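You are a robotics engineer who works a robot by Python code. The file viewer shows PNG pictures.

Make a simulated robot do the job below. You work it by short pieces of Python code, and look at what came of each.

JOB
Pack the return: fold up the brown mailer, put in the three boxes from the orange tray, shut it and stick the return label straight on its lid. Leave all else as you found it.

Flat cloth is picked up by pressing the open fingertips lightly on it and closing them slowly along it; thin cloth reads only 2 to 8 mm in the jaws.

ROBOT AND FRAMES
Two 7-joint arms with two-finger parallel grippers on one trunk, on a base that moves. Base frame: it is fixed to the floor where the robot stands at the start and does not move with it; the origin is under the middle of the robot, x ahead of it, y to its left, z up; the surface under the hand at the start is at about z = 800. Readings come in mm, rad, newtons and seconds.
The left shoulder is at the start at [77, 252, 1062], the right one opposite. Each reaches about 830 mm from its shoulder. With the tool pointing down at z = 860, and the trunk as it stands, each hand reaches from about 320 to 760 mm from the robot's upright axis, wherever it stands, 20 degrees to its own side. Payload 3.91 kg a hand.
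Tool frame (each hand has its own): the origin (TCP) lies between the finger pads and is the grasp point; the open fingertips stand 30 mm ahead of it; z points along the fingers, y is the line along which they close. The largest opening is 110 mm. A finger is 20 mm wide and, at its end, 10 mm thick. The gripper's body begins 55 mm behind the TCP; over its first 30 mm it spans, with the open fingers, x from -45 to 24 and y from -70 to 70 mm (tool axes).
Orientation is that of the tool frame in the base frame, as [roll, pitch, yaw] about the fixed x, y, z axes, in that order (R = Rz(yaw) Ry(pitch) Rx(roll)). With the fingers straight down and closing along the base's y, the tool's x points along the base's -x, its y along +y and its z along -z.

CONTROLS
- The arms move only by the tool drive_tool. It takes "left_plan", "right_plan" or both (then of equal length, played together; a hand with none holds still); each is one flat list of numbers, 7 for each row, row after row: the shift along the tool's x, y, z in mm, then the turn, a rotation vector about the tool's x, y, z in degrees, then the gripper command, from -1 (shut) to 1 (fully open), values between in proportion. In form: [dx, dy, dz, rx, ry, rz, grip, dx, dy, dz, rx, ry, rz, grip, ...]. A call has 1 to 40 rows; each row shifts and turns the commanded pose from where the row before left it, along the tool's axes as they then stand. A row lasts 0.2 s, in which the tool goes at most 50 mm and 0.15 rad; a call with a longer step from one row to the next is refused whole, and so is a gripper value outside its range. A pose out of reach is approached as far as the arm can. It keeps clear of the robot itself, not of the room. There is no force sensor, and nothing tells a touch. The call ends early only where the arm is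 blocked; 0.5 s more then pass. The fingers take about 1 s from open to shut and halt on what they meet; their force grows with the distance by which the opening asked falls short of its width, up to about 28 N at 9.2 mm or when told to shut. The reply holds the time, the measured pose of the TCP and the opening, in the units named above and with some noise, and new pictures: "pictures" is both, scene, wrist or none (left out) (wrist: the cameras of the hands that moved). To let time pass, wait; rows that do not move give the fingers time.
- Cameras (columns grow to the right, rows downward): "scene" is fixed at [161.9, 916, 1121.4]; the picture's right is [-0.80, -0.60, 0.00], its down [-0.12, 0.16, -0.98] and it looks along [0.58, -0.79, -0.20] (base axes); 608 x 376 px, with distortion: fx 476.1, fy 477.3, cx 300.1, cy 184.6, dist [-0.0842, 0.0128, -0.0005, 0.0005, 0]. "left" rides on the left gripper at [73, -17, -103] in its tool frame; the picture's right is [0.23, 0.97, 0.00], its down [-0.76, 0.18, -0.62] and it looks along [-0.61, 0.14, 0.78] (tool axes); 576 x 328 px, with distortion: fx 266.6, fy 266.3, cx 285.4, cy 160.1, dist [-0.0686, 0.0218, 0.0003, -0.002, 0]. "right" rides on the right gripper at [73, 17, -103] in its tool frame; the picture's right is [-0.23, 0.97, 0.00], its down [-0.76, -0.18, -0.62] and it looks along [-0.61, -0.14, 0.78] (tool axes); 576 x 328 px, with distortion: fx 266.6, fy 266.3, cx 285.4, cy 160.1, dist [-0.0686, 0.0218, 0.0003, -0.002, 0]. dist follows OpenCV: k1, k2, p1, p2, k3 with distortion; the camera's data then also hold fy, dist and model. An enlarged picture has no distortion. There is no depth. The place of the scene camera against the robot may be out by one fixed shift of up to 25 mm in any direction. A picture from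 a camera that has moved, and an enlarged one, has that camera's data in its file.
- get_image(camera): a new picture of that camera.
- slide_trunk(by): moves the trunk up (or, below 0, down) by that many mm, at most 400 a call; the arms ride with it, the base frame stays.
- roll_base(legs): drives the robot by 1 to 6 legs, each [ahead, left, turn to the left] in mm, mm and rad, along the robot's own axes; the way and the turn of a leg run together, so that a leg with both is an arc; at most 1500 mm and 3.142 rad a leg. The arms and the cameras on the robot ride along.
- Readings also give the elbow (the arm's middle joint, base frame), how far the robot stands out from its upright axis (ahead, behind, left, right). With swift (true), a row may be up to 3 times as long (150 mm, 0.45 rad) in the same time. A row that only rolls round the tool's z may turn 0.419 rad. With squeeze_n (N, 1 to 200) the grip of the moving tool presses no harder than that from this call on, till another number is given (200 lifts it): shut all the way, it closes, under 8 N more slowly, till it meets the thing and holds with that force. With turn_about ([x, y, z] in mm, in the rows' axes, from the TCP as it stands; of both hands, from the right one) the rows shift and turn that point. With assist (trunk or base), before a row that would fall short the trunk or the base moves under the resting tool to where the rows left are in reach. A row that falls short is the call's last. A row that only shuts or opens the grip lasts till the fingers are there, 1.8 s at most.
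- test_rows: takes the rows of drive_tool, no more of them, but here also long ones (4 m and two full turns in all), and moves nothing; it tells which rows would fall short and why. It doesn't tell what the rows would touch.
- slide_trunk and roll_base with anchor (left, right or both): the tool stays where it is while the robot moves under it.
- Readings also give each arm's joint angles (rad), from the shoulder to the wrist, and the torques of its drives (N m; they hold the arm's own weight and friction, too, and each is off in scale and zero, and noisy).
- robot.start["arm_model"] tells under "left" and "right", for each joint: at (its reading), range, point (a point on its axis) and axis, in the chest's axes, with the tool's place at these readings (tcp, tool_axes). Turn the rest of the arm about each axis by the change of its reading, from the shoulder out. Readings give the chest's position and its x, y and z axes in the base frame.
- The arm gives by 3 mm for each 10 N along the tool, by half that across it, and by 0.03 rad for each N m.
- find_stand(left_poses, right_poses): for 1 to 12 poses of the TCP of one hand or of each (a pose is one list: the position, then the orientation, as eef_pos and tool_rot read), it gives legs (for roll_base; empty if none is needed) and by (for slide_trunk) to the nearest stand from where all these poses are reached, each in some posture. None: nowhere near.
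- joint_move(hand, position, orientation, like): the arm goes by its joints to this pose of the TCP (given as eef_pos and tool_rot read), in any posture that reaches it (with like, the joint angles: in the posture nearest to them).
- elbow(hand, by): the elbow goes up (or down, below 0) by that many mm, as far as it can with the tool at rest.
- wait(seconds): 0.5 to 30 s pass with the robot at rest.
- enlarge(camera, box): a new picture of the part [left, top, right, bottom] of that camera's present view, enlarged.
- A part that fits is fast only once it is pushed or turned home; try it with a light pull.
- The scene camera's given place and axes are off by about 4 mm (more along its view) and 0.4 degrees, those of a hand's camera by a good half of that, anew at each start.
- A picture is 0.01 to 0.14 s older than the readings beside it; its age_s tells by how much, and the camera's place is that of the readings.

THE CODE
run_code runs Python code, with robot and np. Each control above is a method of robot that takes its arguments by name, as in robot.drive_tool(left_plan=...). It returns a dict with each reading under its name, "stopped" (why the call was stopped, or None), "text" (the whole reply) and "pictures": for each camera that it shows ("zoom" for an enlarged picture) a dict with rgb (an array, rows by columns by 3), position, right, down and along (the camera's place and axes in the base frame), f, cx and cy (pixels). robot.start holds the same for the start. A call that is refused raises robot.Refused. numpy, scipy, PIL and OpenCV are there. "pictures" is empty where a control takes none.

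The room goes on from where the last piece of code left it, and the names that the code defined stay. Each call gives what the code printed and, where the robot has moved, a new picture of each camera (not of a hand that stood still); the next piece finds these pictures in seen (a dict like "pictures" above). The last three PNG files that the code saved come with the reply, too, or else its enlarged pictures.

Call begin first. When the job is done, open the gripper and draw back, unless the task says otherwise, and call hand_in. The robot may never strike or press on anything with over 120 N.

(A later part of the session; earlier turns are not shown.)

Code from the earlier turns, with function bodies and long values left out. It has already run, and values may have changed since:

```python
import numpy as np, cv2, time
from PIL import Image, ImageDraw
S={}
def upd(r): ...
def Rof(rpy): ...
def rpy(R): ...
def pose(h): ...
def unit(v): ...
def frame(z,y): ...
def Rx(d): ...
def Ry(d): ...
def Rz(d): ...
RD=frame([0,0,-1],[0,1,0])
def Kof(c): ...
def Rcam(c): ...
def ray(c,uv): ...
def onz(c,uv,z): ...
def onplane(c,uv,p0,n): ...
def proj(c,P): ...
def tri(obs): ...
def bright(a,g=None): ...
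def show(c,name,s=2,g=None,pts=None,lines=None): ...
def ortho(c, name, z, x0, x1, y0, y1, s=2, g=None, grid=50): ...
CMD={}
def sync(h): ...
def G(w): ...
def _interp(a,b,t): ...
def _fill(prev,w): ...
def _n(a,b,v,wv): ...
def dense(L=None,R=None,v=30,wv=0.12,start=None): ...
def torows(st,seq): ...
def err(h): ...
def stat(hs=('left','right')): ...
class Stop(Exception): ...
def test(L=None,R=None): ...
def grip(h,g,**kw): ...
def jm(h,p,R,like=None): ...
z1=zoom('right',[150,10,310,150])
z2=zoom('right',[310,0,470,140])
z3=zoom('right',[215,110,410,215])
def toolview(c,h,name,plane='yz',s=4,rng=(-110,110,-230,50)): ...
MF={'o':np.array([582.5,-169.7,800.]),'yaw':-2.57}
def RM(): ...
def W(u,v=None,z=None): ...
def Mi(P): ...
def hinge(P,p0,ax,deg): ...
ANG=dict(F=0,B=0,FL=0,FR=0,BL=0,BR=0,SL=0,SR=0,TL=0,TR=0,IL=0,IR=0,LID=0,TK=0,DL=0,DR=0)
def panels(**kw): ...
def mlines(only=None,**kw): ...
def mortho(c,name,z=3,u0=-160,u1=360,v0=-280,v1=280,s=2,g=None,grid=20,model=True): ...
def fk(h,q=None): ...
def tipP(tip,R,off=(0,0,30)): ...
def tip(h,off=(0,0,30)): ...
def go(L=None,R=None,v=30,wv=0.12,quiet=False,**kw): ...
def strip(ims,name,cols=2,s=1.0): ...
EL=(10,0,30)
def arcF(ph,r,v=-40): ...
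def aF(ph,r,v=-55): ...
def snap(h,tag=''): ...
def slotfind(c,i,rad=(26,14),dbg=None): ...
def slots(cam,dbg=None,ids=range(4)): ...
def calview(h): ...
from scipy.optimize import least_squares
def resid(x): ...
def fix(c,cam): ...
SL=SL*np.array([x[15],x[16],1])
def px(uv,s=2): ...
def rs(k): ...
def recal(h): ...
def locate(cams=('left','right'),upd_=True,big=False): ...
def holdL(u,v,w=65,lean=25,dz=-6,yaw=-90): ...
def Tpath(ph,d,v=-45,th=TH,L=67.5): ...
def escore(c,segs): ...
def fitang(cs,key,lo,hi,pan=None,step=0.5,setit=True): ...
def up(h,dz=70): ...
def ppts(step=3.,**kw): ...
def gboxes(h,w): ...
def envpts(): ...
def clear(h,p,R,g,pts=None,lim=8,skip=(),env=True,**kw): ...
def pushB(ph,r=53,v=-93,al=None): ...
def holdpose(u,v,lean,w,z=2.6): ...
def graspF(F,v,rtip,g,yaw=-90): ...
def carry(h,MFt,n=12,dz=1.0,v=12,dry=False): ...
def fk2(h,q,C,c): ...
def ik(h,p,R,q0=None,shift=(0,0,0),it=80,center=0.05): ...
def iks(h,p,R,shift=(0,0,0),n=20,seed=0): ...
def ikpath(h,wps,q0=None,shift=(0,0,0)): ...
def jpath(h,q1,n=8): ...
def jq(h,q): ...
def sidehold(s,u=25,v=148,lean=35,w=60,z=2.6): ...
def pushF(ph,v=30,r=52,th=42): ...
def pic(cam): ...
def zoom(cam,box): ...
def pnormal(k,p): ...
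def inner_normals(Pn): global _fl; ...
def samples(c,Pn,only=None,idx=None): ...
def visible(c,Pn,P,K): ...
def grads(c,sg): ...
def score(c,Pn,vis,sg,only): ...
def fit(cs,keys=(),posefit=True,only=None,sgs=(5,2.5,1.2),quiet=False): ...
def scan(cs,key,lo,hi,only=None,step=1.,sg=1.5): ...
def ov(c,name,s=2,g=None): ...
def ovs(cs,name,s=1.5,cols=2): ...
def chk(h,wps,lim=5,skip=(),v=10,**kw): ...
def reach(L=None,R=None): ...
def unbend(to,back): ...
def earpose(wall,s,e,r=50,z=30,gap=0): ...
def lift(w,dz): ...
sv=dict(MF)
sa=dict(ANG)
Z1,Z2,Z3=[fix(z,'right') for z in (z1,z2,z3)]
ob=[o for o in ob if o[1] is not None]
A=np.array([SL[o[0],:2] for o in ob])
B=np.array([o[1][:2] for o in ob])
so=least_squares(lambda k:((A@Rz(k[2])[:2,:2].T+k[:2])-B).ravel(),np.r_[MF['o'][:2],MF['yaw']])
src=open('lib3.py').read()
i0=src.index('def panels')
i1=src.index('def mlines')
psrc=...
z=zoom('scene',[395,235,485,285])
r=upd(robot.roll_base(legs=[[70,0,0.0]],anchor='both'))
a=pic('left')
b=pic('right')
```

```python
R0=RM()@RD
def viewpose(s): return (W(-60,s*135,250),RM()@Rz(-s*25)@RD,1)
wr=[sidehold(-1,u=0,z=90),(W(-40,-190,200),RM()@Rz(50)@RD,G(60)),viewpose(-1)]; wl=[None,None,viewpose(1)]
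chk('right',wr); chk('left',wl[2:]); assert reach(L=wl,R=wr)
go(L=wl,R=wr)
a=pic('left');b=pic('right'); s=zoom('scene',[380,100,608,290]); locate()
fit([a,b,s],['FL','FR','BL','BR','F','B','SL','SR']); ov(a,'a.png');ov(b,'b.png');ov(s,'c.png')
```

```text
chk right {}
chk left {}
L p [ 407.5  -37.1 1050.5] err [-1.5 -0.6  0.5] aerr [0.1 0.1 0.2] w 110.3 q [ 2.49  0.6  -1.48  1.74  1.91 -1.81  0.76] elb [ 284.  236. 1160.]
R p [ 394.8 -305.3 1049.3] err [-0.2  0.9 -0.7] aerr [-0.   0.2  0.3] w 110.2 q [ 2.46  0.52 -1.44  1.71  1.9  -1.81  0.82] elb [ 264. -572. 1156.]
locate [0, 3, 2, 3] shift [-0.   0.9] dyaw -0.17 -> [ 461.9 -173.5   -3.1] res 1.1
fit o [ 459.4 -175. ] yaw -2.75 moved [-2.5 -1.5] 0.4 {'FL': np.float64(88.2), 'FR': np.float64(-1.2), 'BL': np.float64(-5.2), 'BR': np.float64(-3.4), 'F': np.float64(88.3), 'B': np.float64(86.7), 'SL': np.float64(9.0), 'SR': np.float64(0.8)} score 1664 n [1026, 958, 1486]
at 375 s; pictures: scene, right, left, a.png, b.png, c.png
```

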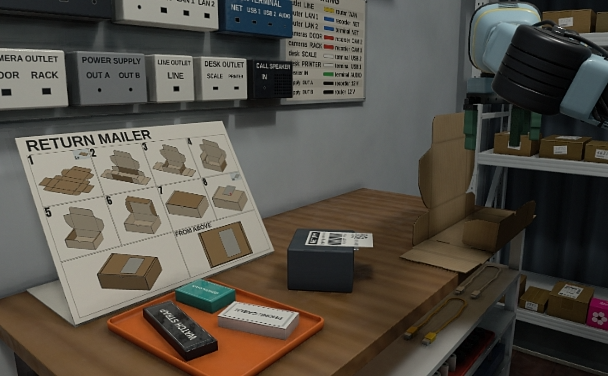

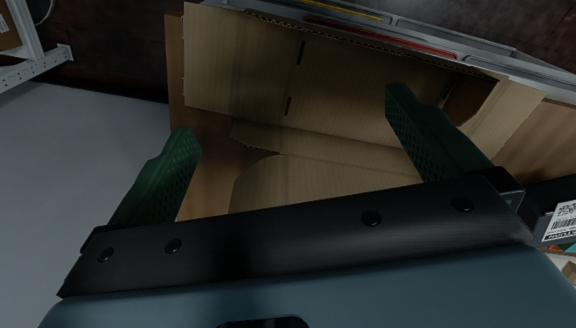

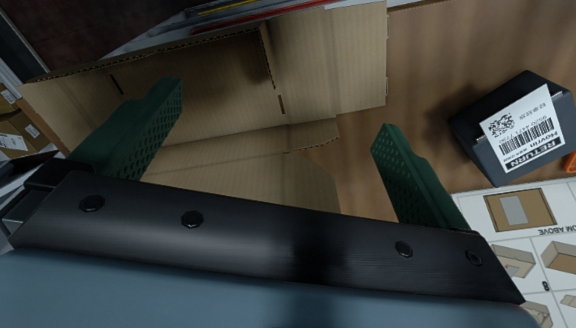

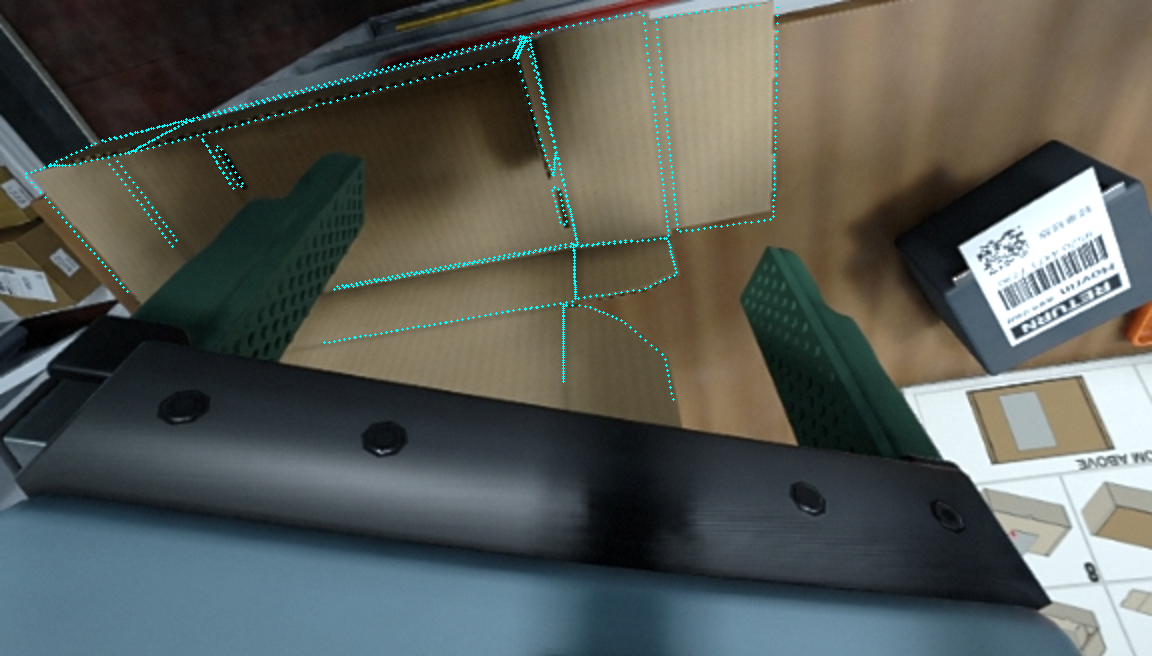

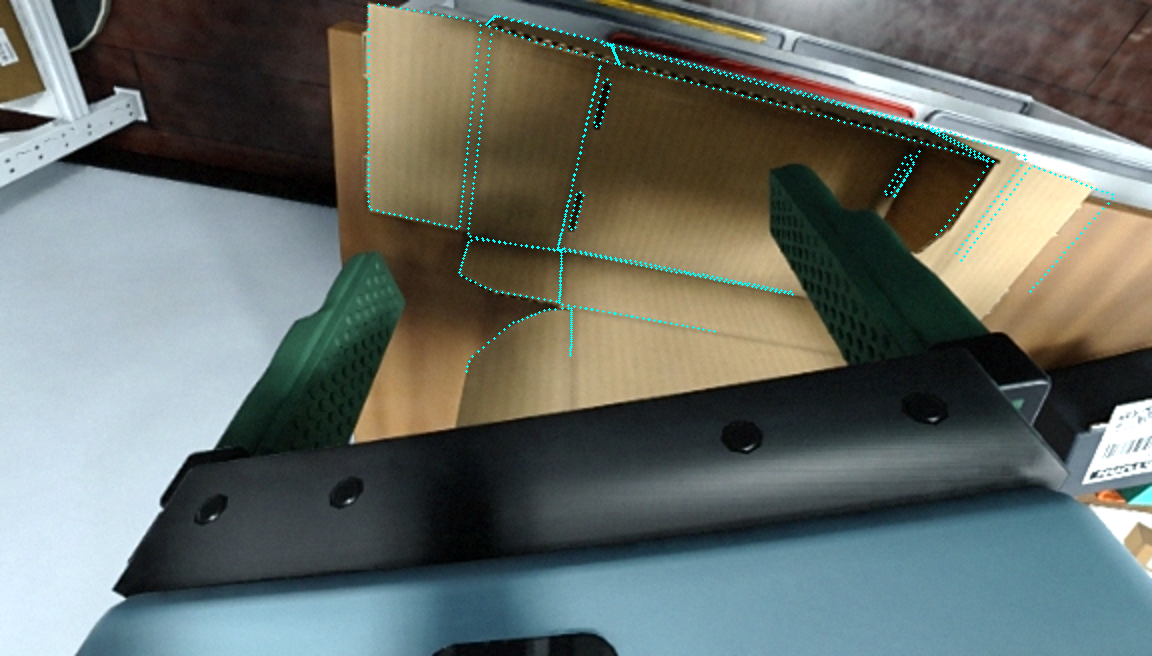

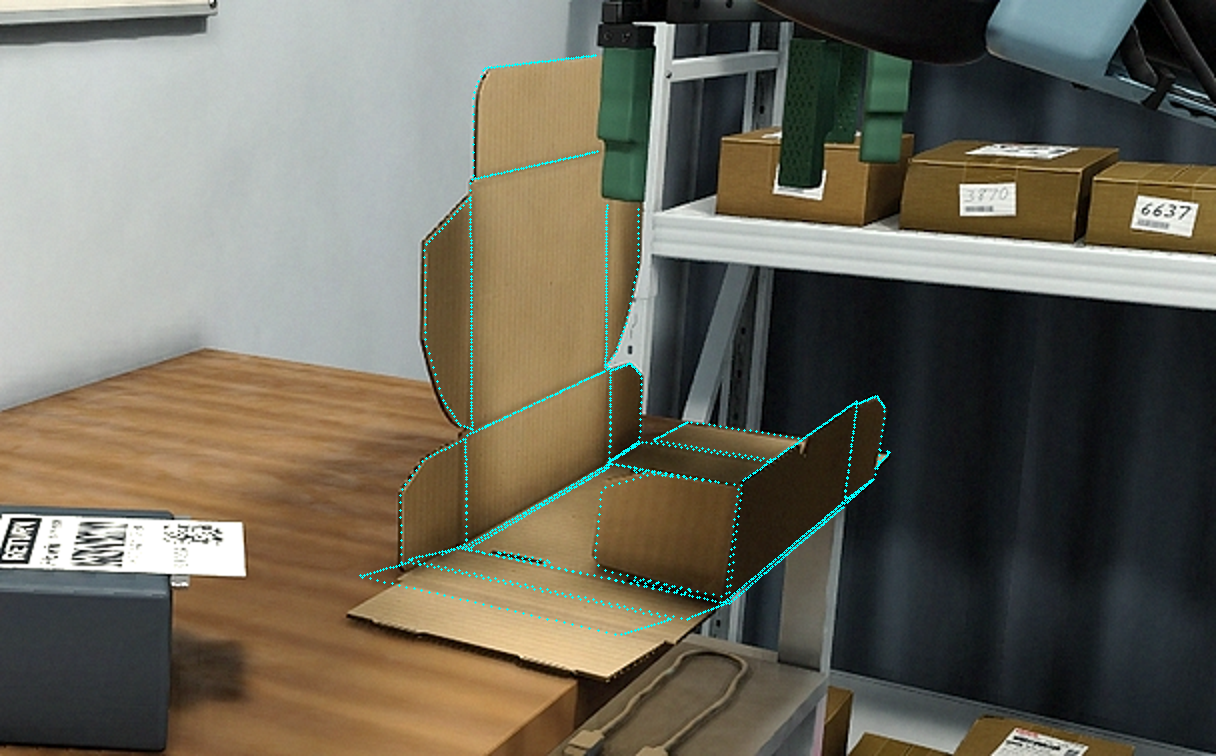

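```python
ANG.update(SL=0.7,SR=0,BL=0,BR=0,FR=0,FL=90); MF.update(o=np.array([461.0,-173.8,800]),yaw=-3.0)
wr=[(W(-40,-190,200),RM()@Rz(50)@RD,G(60)),sidehold(-1,u=5,z=90),sidehold(-1,u=15,w=70,z=15)]
e0=earpose('B',1,0,gap=9); e00=(e0[0]+RM()@np.array([0,32,16]),e0[1],-1); em=(e00[0]+RM()@np.array([-50,0,30]),e0[1],-1)
wl=[(W(-20,190,170),RM()@Rx(-30)@RD,-1),em,e00,e0]
chk('right',wr); chk('left',wl); arc=[earpose('B',1,e) for e in list(range(0,131,10))+[138]]; assert reach(R=wr,L=wl[:3]); assert reach(L=wl+arc)
go(R=wr,L=wl[:2],quiet=True); go(R=[sidehold(-1,u=15,w=70,z=-7)],v=10,quiet=True); go(L=wl[2:],v=15)
a=pic('left'); ov(a,'a.png')
```

```text
chk right {}
chk left {}
L p [565.4   6.2 850.2] err [-0.9 -0.   0.2] aerr [0.2 0.  0.1] w 0.0 q [ 1.89  0.65 -1.36  1.05  2.19 -1.29  0.26] elb [292. 246. 999.]
at 382 s; pictures: scene, right, left, a.png
```

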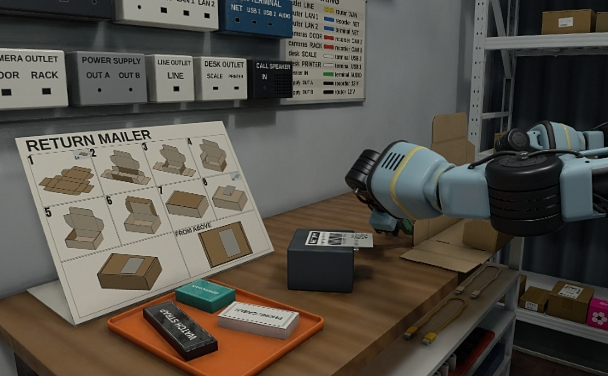

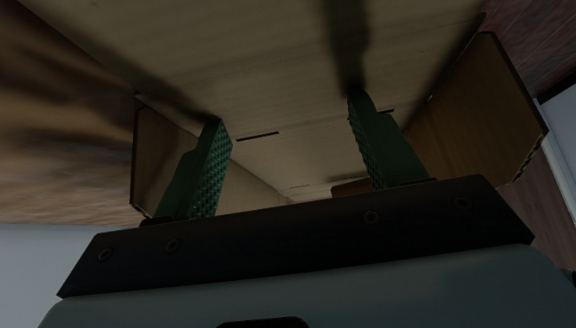

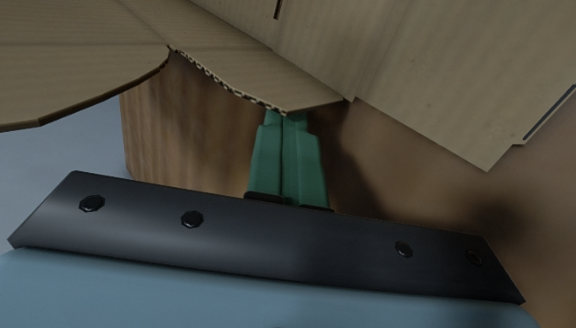

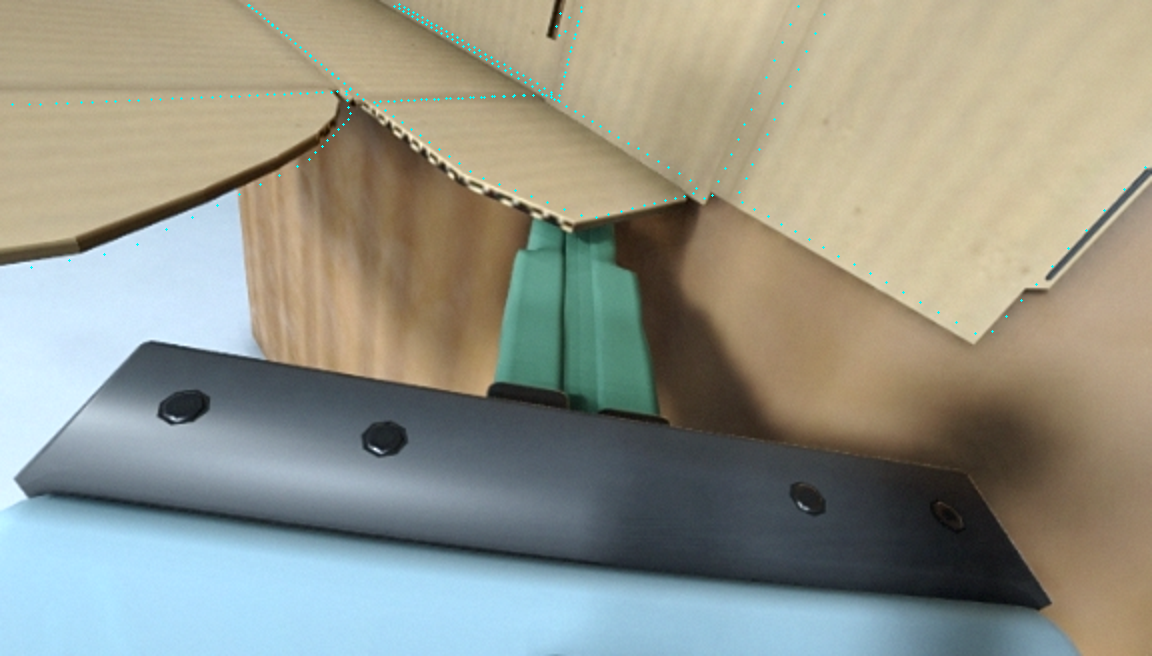

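```python
for e in (70,90,100,110,120,138): print(e,clear('left',*earpose('B',1,e),BL=e,skip=[('tip','BL')],lim=10))
go(L=arc,v=9); a1=pic('left')
go(L=[earpose('B',1,e) for e in (125,110,95,80,65)],v=12)
s=zoom('scene',[400,150,560,290]); b=pic('right'); a=pic('left'); ANG['BL']=92; fit([a,b,s],['BL','FL','B']); ov(s,'b.png'); ov(a,'c.png'); show(a1,'a.png')
```

```text
70 []
90 []
100 [('fin-', 'FL', 8.6)]
110 [('tip-', 'FL', 7.5), ('fin-', 'FL', 6.4)]
120 [('tip+', 'FL', 9.8), ('fin+', 'FL', 7.5), ('tip-', 'FL', 9.7), ('fin-', 'FL', 7.2)]
138 []
L p [483.8 -80.  856.7] err [-1.1  0.5  0.7] aerr [ 0.1 -0.2  0.2] w 0.0 q [ 2.09  0.71 -1.63  1.9   1.23 -1.05  1.21] elb [ 285.  265. 1044.]
L p [495.5  -9.4 853.5] err [-2.2  1.4  0.8] aerr [ 0.  -0.2  0.2] w 0.0 q [ 1.94  0.92 -1.49  1.72  1.82 -0.89  0.56] elb [ 237.  322. 1019.]
fit o [ 453. -175.] yaw -1.8 moved [-8.  -1.2] 1.2 {'BL': np.float64(92.8), 'FL': np.float64(82.3), 'B': np.float64(85.5)} score 677 n [504, 352, 433]
at 390 s; pictures: scene, left, b.png, c.png, a.png
```

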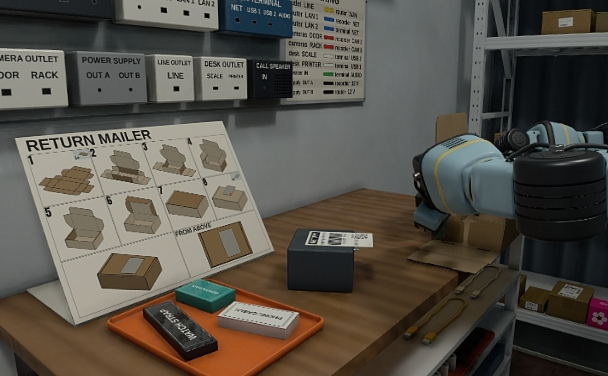

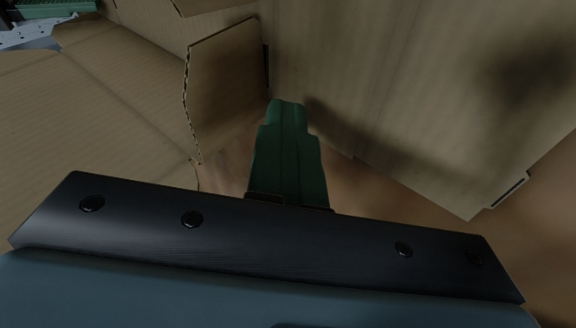

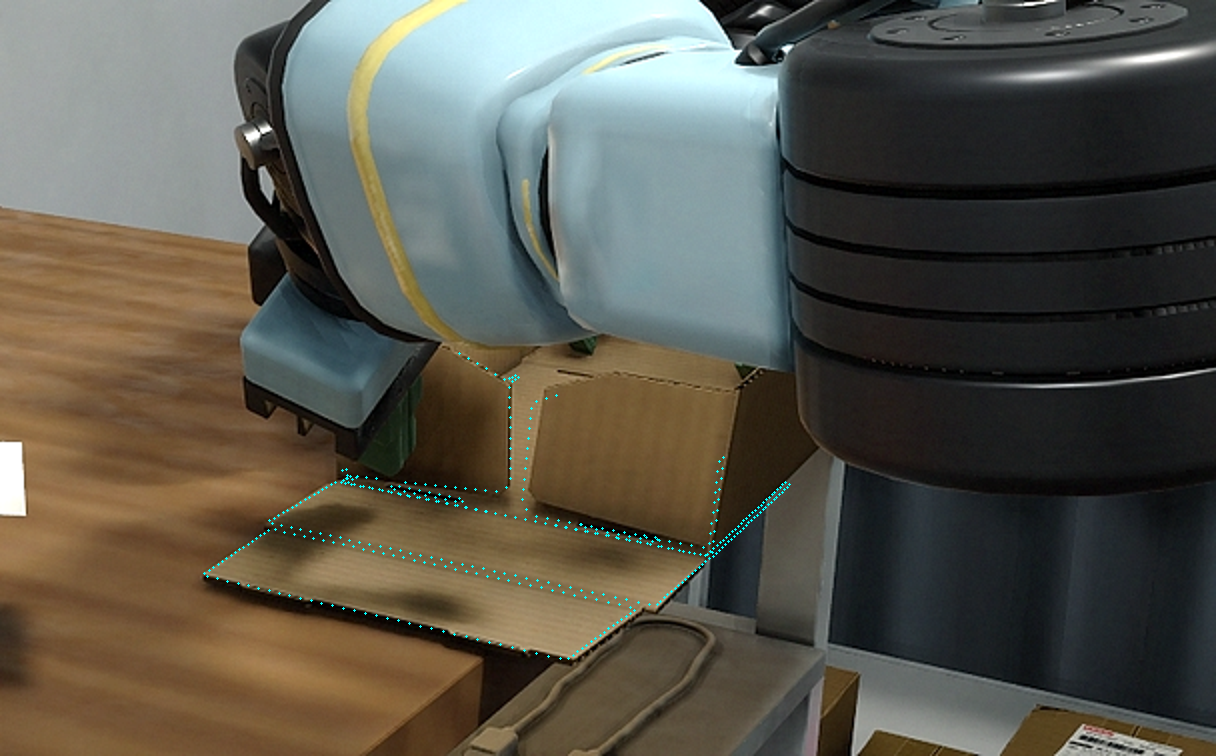

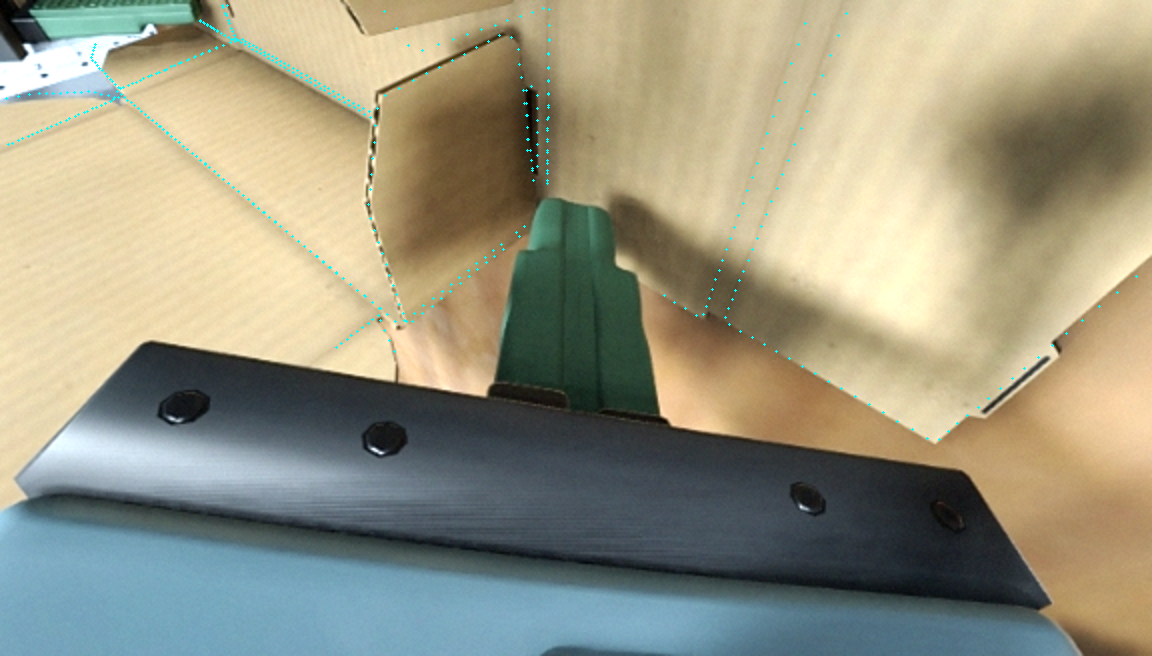

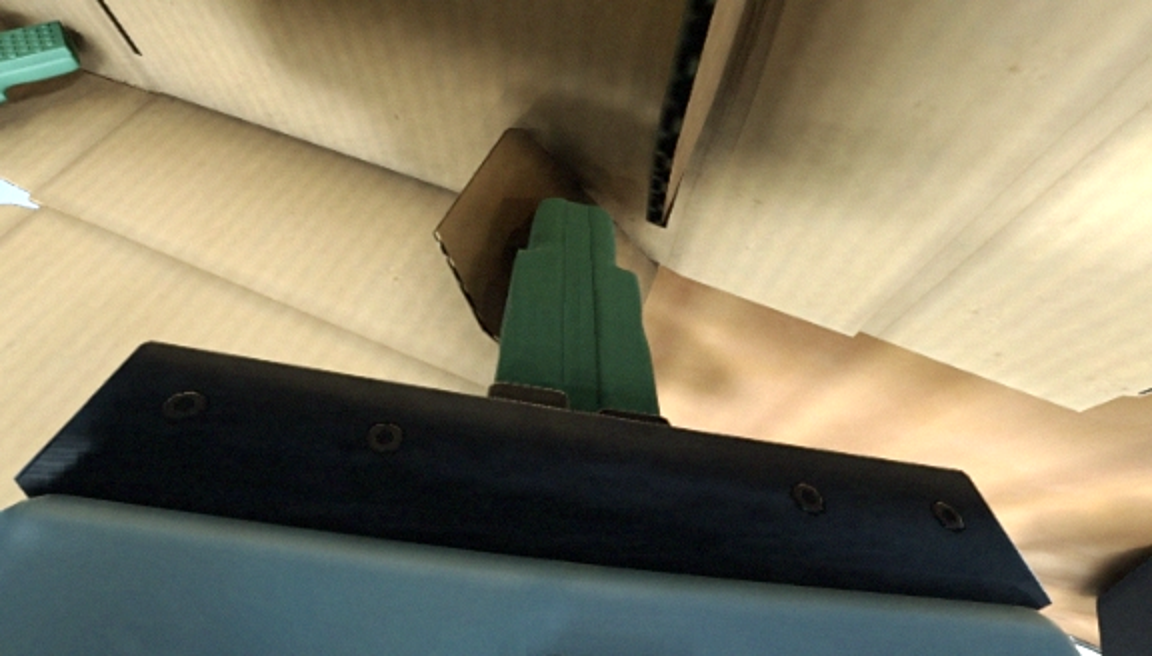

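```python
def survey(keys,box=[380,100,608,290],names=('a.png','b.png','c.png'),loc=True):
    a=pic('left');b=pic('right'); s=zoom('scene',box)
    fit([a,b,s],[],sgs=(5,2.5),quiet=True); fit([a,b,s],keys,sgs=(3,1.2)); ov(a,names[0]);ov(b,names[1]);ov(s,names[2]); print('t',S['time']); return a,b,s
wr=[sidehold(-1,u=15,w=70,z=20),sidehold(-1,u=0,z=90),(W(-40,-190,200),RM()@Rz(50)@RD,G(60)),viewpose(-1)]
wl=[(CMD['left'][0]+[-10,10,15],None,None),(CMD['left'][0]+[-30,20,70],None,None),(W(-40,180,200),RM()@Rx(-20)@RD,-1),viewpose(1)]
chk('right',wr[1:]); chk('left',wl); assert reach(L=wl,R=wr)
go(L=wl,R=wr); ANG['FL']=90
a,b,s=survey(['FL','BL','F','B'])
```

```text
chk right {('tip+', 'SR'): 0.4, ('tip-', 'SR'): 0.7, ('tip+', 'table'): 3.0, ('tip-', 'table'): 3.1}
chk left {}
L p [ 396.1  -38.9 1049.8] err [-1.2 -0.7 -0.2] aerr [0.2 0.1 0.3] w 110.0 q [ 2.48  0.61 -1.47  1.79  1.92 -1.8   0.82] elb [ 287.  239. 1160.]
R p [ 388.3 -306.9 1049. ] err [-0.5  1.2 -1. ] aerr [ 0.  -0.3 -0.1] w 110.0 q [ 2.45  0.53 -1.44  1.75  1.9  -1.8   0.82] elb [ 262. -577. 1158.]
fit o [ 455.2 -180. ] yaw -0.85 moved [1.2 0. ] -0.05 {'FL': np.float64(88.4), 'BL': np.float64(92.9), 'F': np.float64(87.1), 'B': np.float64(86.9)} score 1690 n [995, 951, 1446]
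t 394.2
at 394 s; pictures: scene, right, left, a.png, b.png, c.png
```

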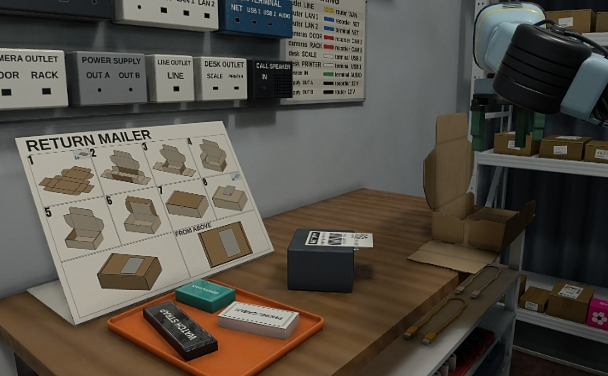

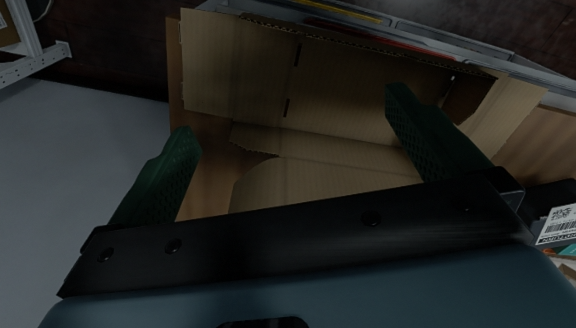

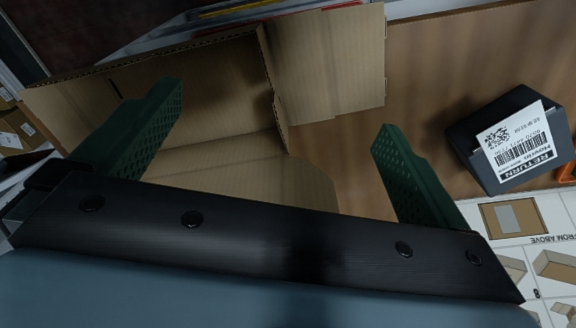

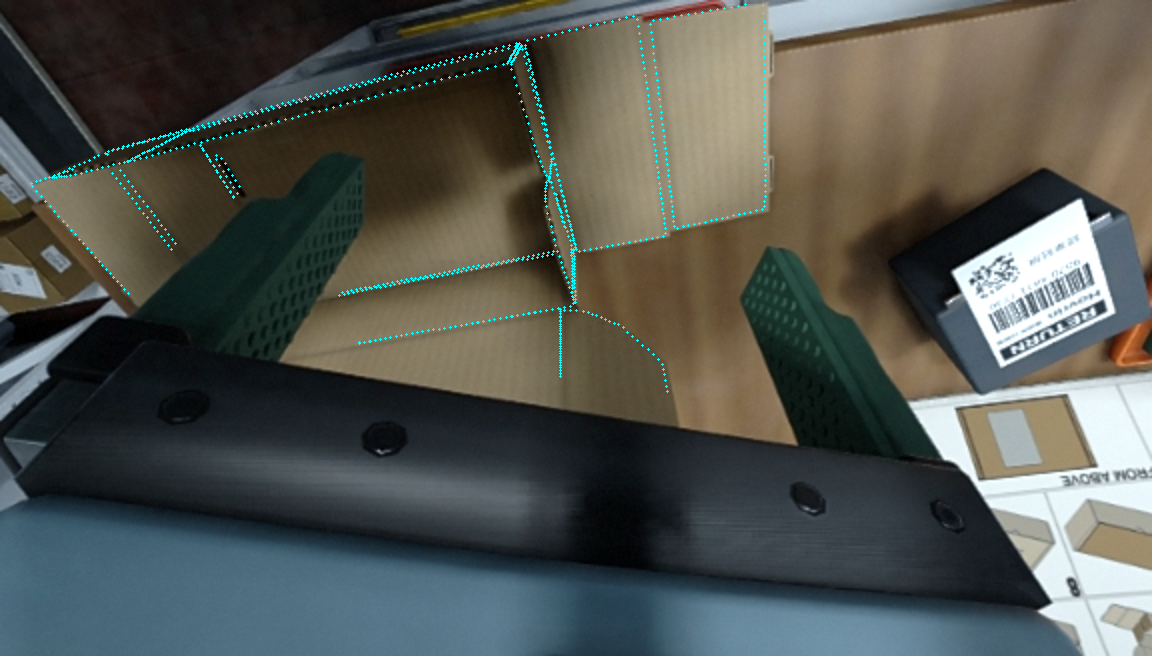

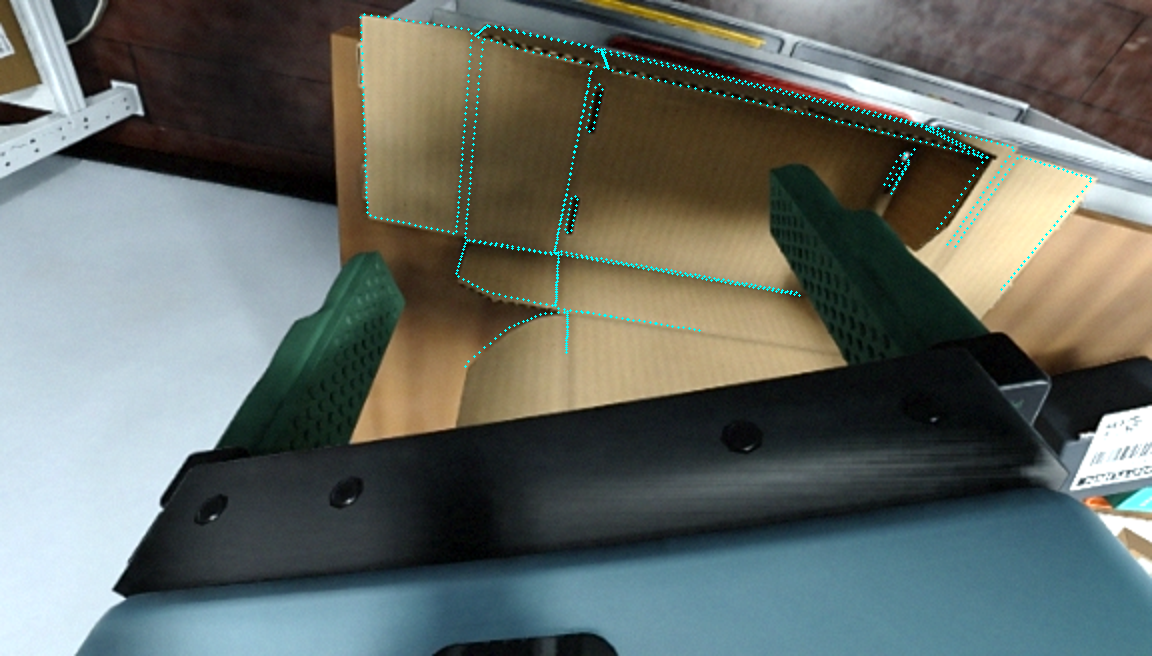

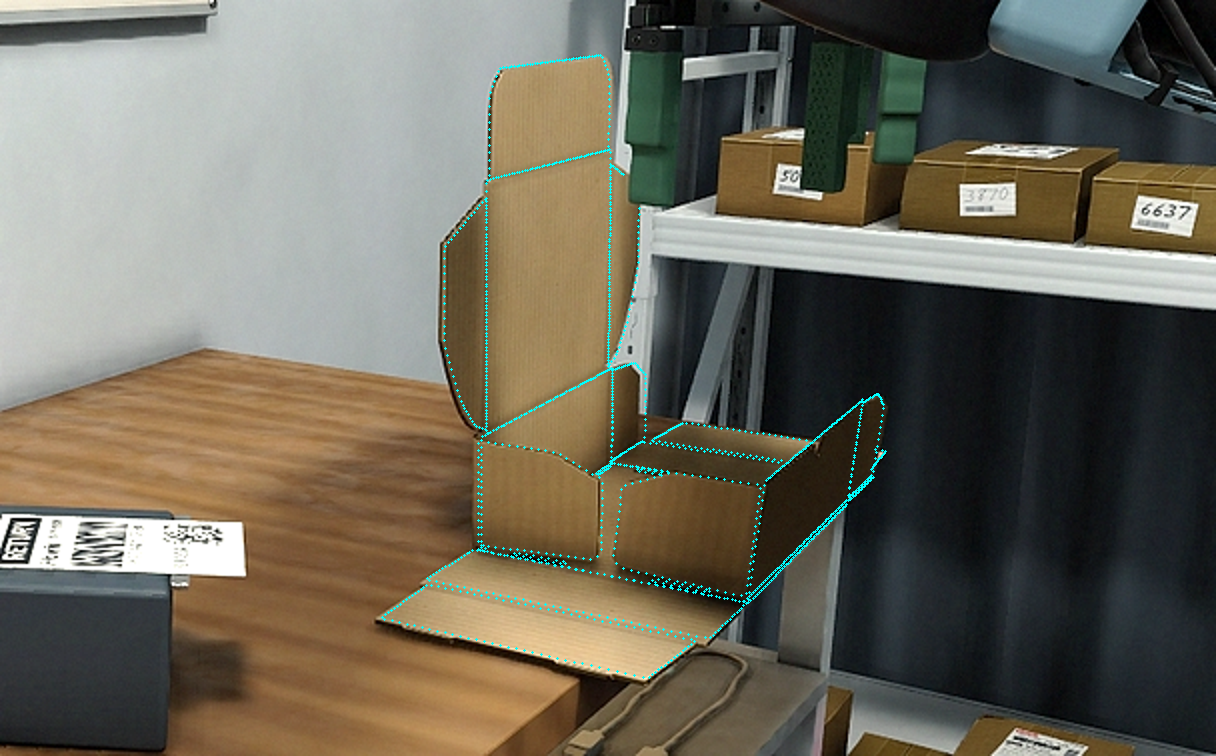

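```python
def inhold(s,u=-12,v=35,w=100,z=2.6,lean=10):
    R=RM()@Ry(-lean)@RD
    return tipP(W(u,s*v,z),R,EL),R,G(w)
wl=[inhold(1,u=-25,z=110),inhold(1,z=15)]
e0=earpose('F',-1,0,gap=10); wr=[lift(e0,80),e0]
chk('left',wl); chk('right',wr); assert reach(L=wl,R=wr)
go(L=wl,R=wr,quiet=True); go(L=[inhold(1,z=-7)],v=10)
arc=[earpose('F',-1,e) for e in list(range(0,131,10))+[137]]; assert reach(R=arc)
go(R=arc,v=9); go(R=[earpose('F',-1,e) for e in (125,110,95,80,65)],v=12)
ANG['FR']=92; a=pic('left'); b=pic('right'); fit([a,b],['FR']); ovs([a,b],'a.png',s=1.2)
```

```text
chk left {}
chk right {}
L p [ 447.4 -144.4  833.9] err [-1.   0.5  9.6] aerr [ 0.  -0.3  0.1] w 99.5 q [ 2.19  0.33 -1.77  1.69  1.43 -1.36  1.42] elb [ 333.  150. 1076.]
R p [ 419.7 -272.8  858.3] err [-1.4  1.4 -0.4] aerr [-0.  -0.   0.2] w 0.0 q [ 2.11  0.61 -1.61  1.89  1.49 -1.24  1.23] elb [ 264. -600. 1055.]
R p [ 412.7 -333.2  857.6] err [-0.9 -1.  -1.5] aerr [ 0.1 -0.1  0.1] w 0.0 q [ 2.12  0.76 -1.61  1.97  1.47 -1.29  1.17] elb [ 235. -639. 1056.]
fit o [ 456.2 -178. ] yaw -0.25 moved [1. 2.] 0.6 {'FR': np.float64(95.3)} score 427 n [240, 359]
at 405 s; pictures: scene, right, left, a.png
```

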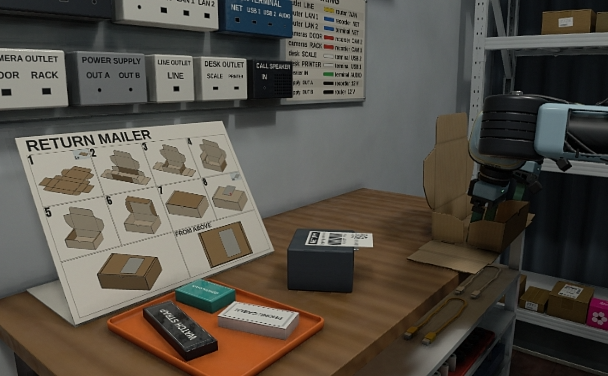

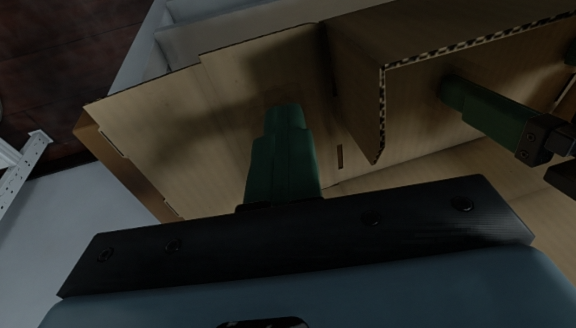

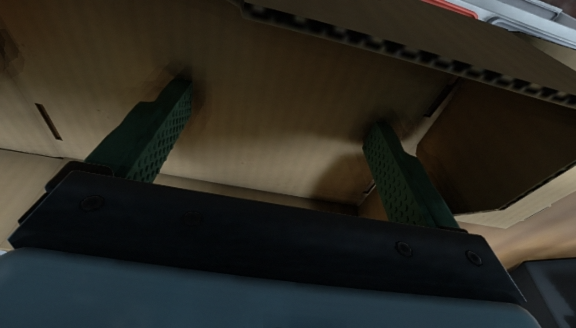

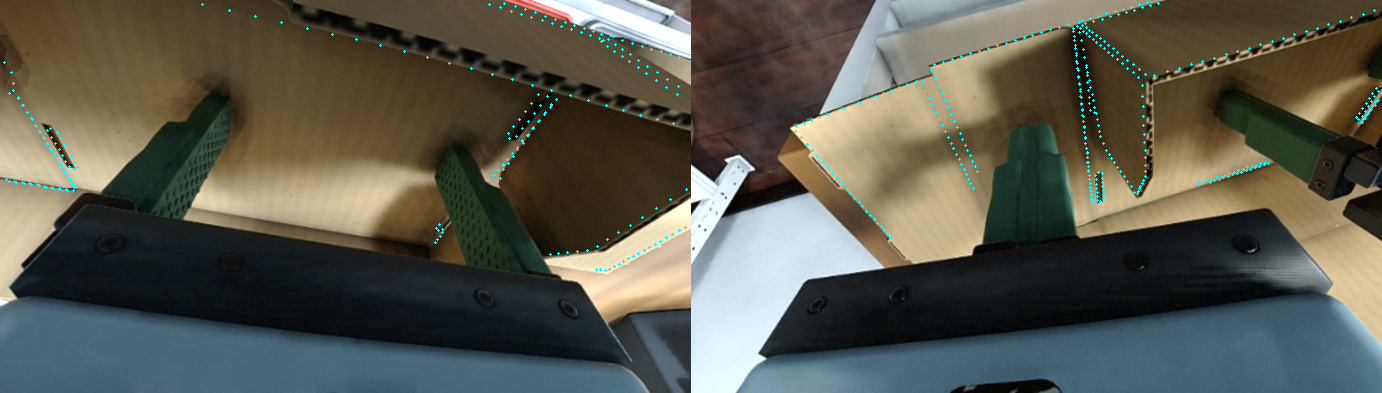

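```python
e0=earpose('B',-1,0,gap=9); e00=(e0[0]+RM()@np.array([0,-32,16]),e0[1],-1); em=(e00[0]+RM()@np.array([-50,0,10]),e0[1],-1)
wr=[(CMD['right'][0]+[0,-20,15],None,None),em,e00,e0]
chk('right',wr); arc=[earpose('B',-1,e) for e in list(range(0,131,10))+[135]]; assert reach(R=wr+arc)
go(R=wr,v=20); go(R=arc,v=9); go(R=[earpose('B',-1,e) for e in (125,110,95,80,65)],v=12)
ANG['BR']=92; a=pic('left'); b=pic('right'); fit([a,b],['BR','FR']); ovs([a,b],'a.png',s=1.2)
```

```text
chk right {}
R p [ 549.6 -362.9  850.8] err [-1.5  0.8  0.8] aerr [-0.2 -0.1  0.2] w 0.0 q [ 1.89  0.58 -1.35  1.03  2.16 -1.3   0.28] elb [ 262. -593.  994.]
R p [ 471.3 -275.1  855.8] err [-2.2  0.1 -0.2] aerr [-0.2 -0.2  0.1] w 0.0 q [ 2.09  0.64 -1.63  1.88  1.23 -1.04  1.2 ] elb [ 258. -607. 1048.]
R p [ 482.3 -343.   853.4] err [-1.3 -0.2  0.7] aerr [-0.1  0.1  0.1] w 0.0 q [ 1.95  0.85 -1.5   1.7   1.81 -0.9   0.58] elb [ 210. -659. 1016.]
fit o [ 456.9 -182.2] yaw 0.46 moved [ 0.7 -4.2] 0.7 {'BR': np.float64(93.2), 'FR': np.float64(97.6)} score 405 n [226, 464]
at 416 s; pictures: scene, right, a.png
```

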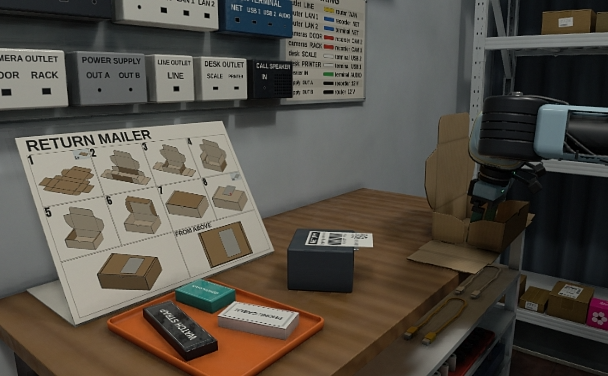

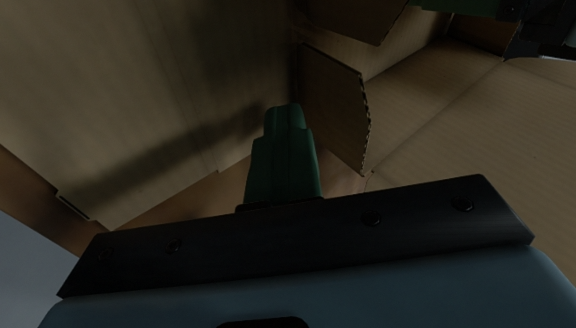

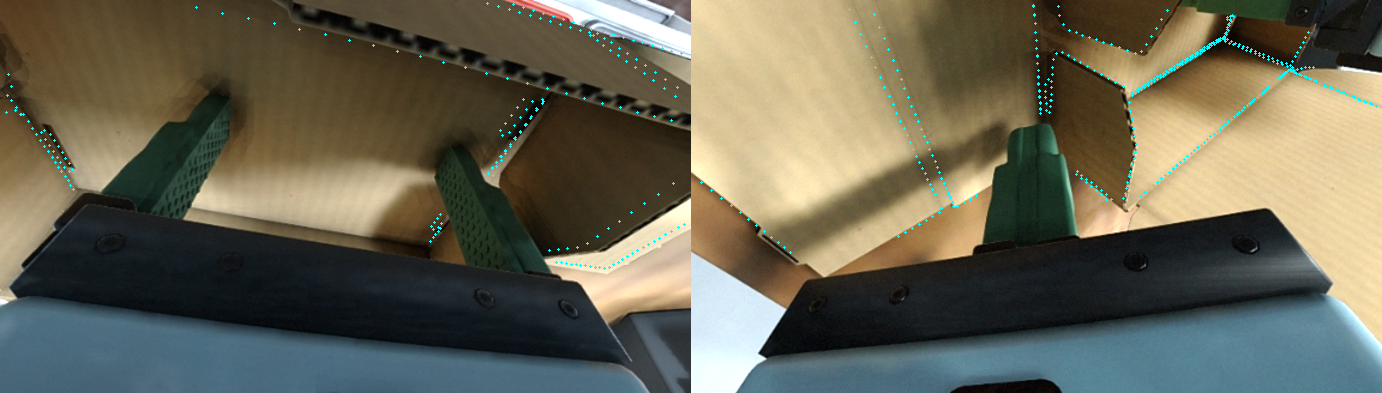

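```python
MF.update(o=np.array([455.8,-179.,800]),yaw=-0.5); ANG['FR']=95
wr=[(CMD['right'][0]+[-10,-10,15],None,None),(CMD['right'][0]+[-30,-20,70],None,None),(W(-40,-180,200),RM()@Rx(20)@RD,-1),viewpose(-1)]
wl=[inhold(1,z=20),inhold(1,u=-25,z=110),None,viewpose(1)]
go(L=wl,R=wr,quiet=True)
FZ={}
ims=[]
for w in (110,50):
    go(L=[(None,None,G(w))],R=[(None,None,G(w))],quiet=True)
    for h in ('left','right'):
        c=pic(h); p,R=pose(h); ww=S[h+'_width']
        for s_ in (1,-1):
            X=np.array([[10,s_*ww/2,30],[-10,s_*ww/2,30]])@R.T+p; q=proj(c,X); m=q.mean(0)
            z=zoom(h,[m[0]-48,m[1]-27,m[0]+48,m[1]+27]); FZ[(h,w,s_)]=(z,p,R,ww)
            im=Image.fromarray(bright(z['rgb'],g=255/np.percentile(z['rgb'],80))); d=ImageDraw.Draw(im)
            for u_,v_ in proj(z,X): d.ellipse([u_-3,v_-3,u_+3,v_+3],outline=(255,0,0))
            d.text((3,3),f'{h} {w} {s_} {ww}',fill=(255,255,0)); ims.append(im); print(h,w,s_,np.round(proj(z,X)).tolist())
for k,n in ((0,'a.png'),(4,'b.png')):
    o=Image.new('RGB',(1152,652))
    for i in range(4): o.paste(ims[k+i],((i%2)*576,(i//2)*326))
    o.save(n)
```

```text
left 110 1 [[328.0, 87.0], [241.0, 248.0]]
left 110 -1 [[295.0, 67.0], [296.0, 266.0]]
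right 110 1 [[287.0, 71.0], [287.0, 264.0]]
right 110 -1 [[252.0, 90.0], [334.0, 252.0]]
left 50 1 [[321.0, 81.0], [252.0, 254.0]]
left 50 -1 [[306.0, 70.0], [279.0, 261.0]]
right 50 1 [[275.0, 76.0], [300.0, 264.0]]
right 50 -1 [[259.0, 80.0], [323.0, 253.0]]
at 421 s; pictures: scene, right, left, a.png, b.png
```

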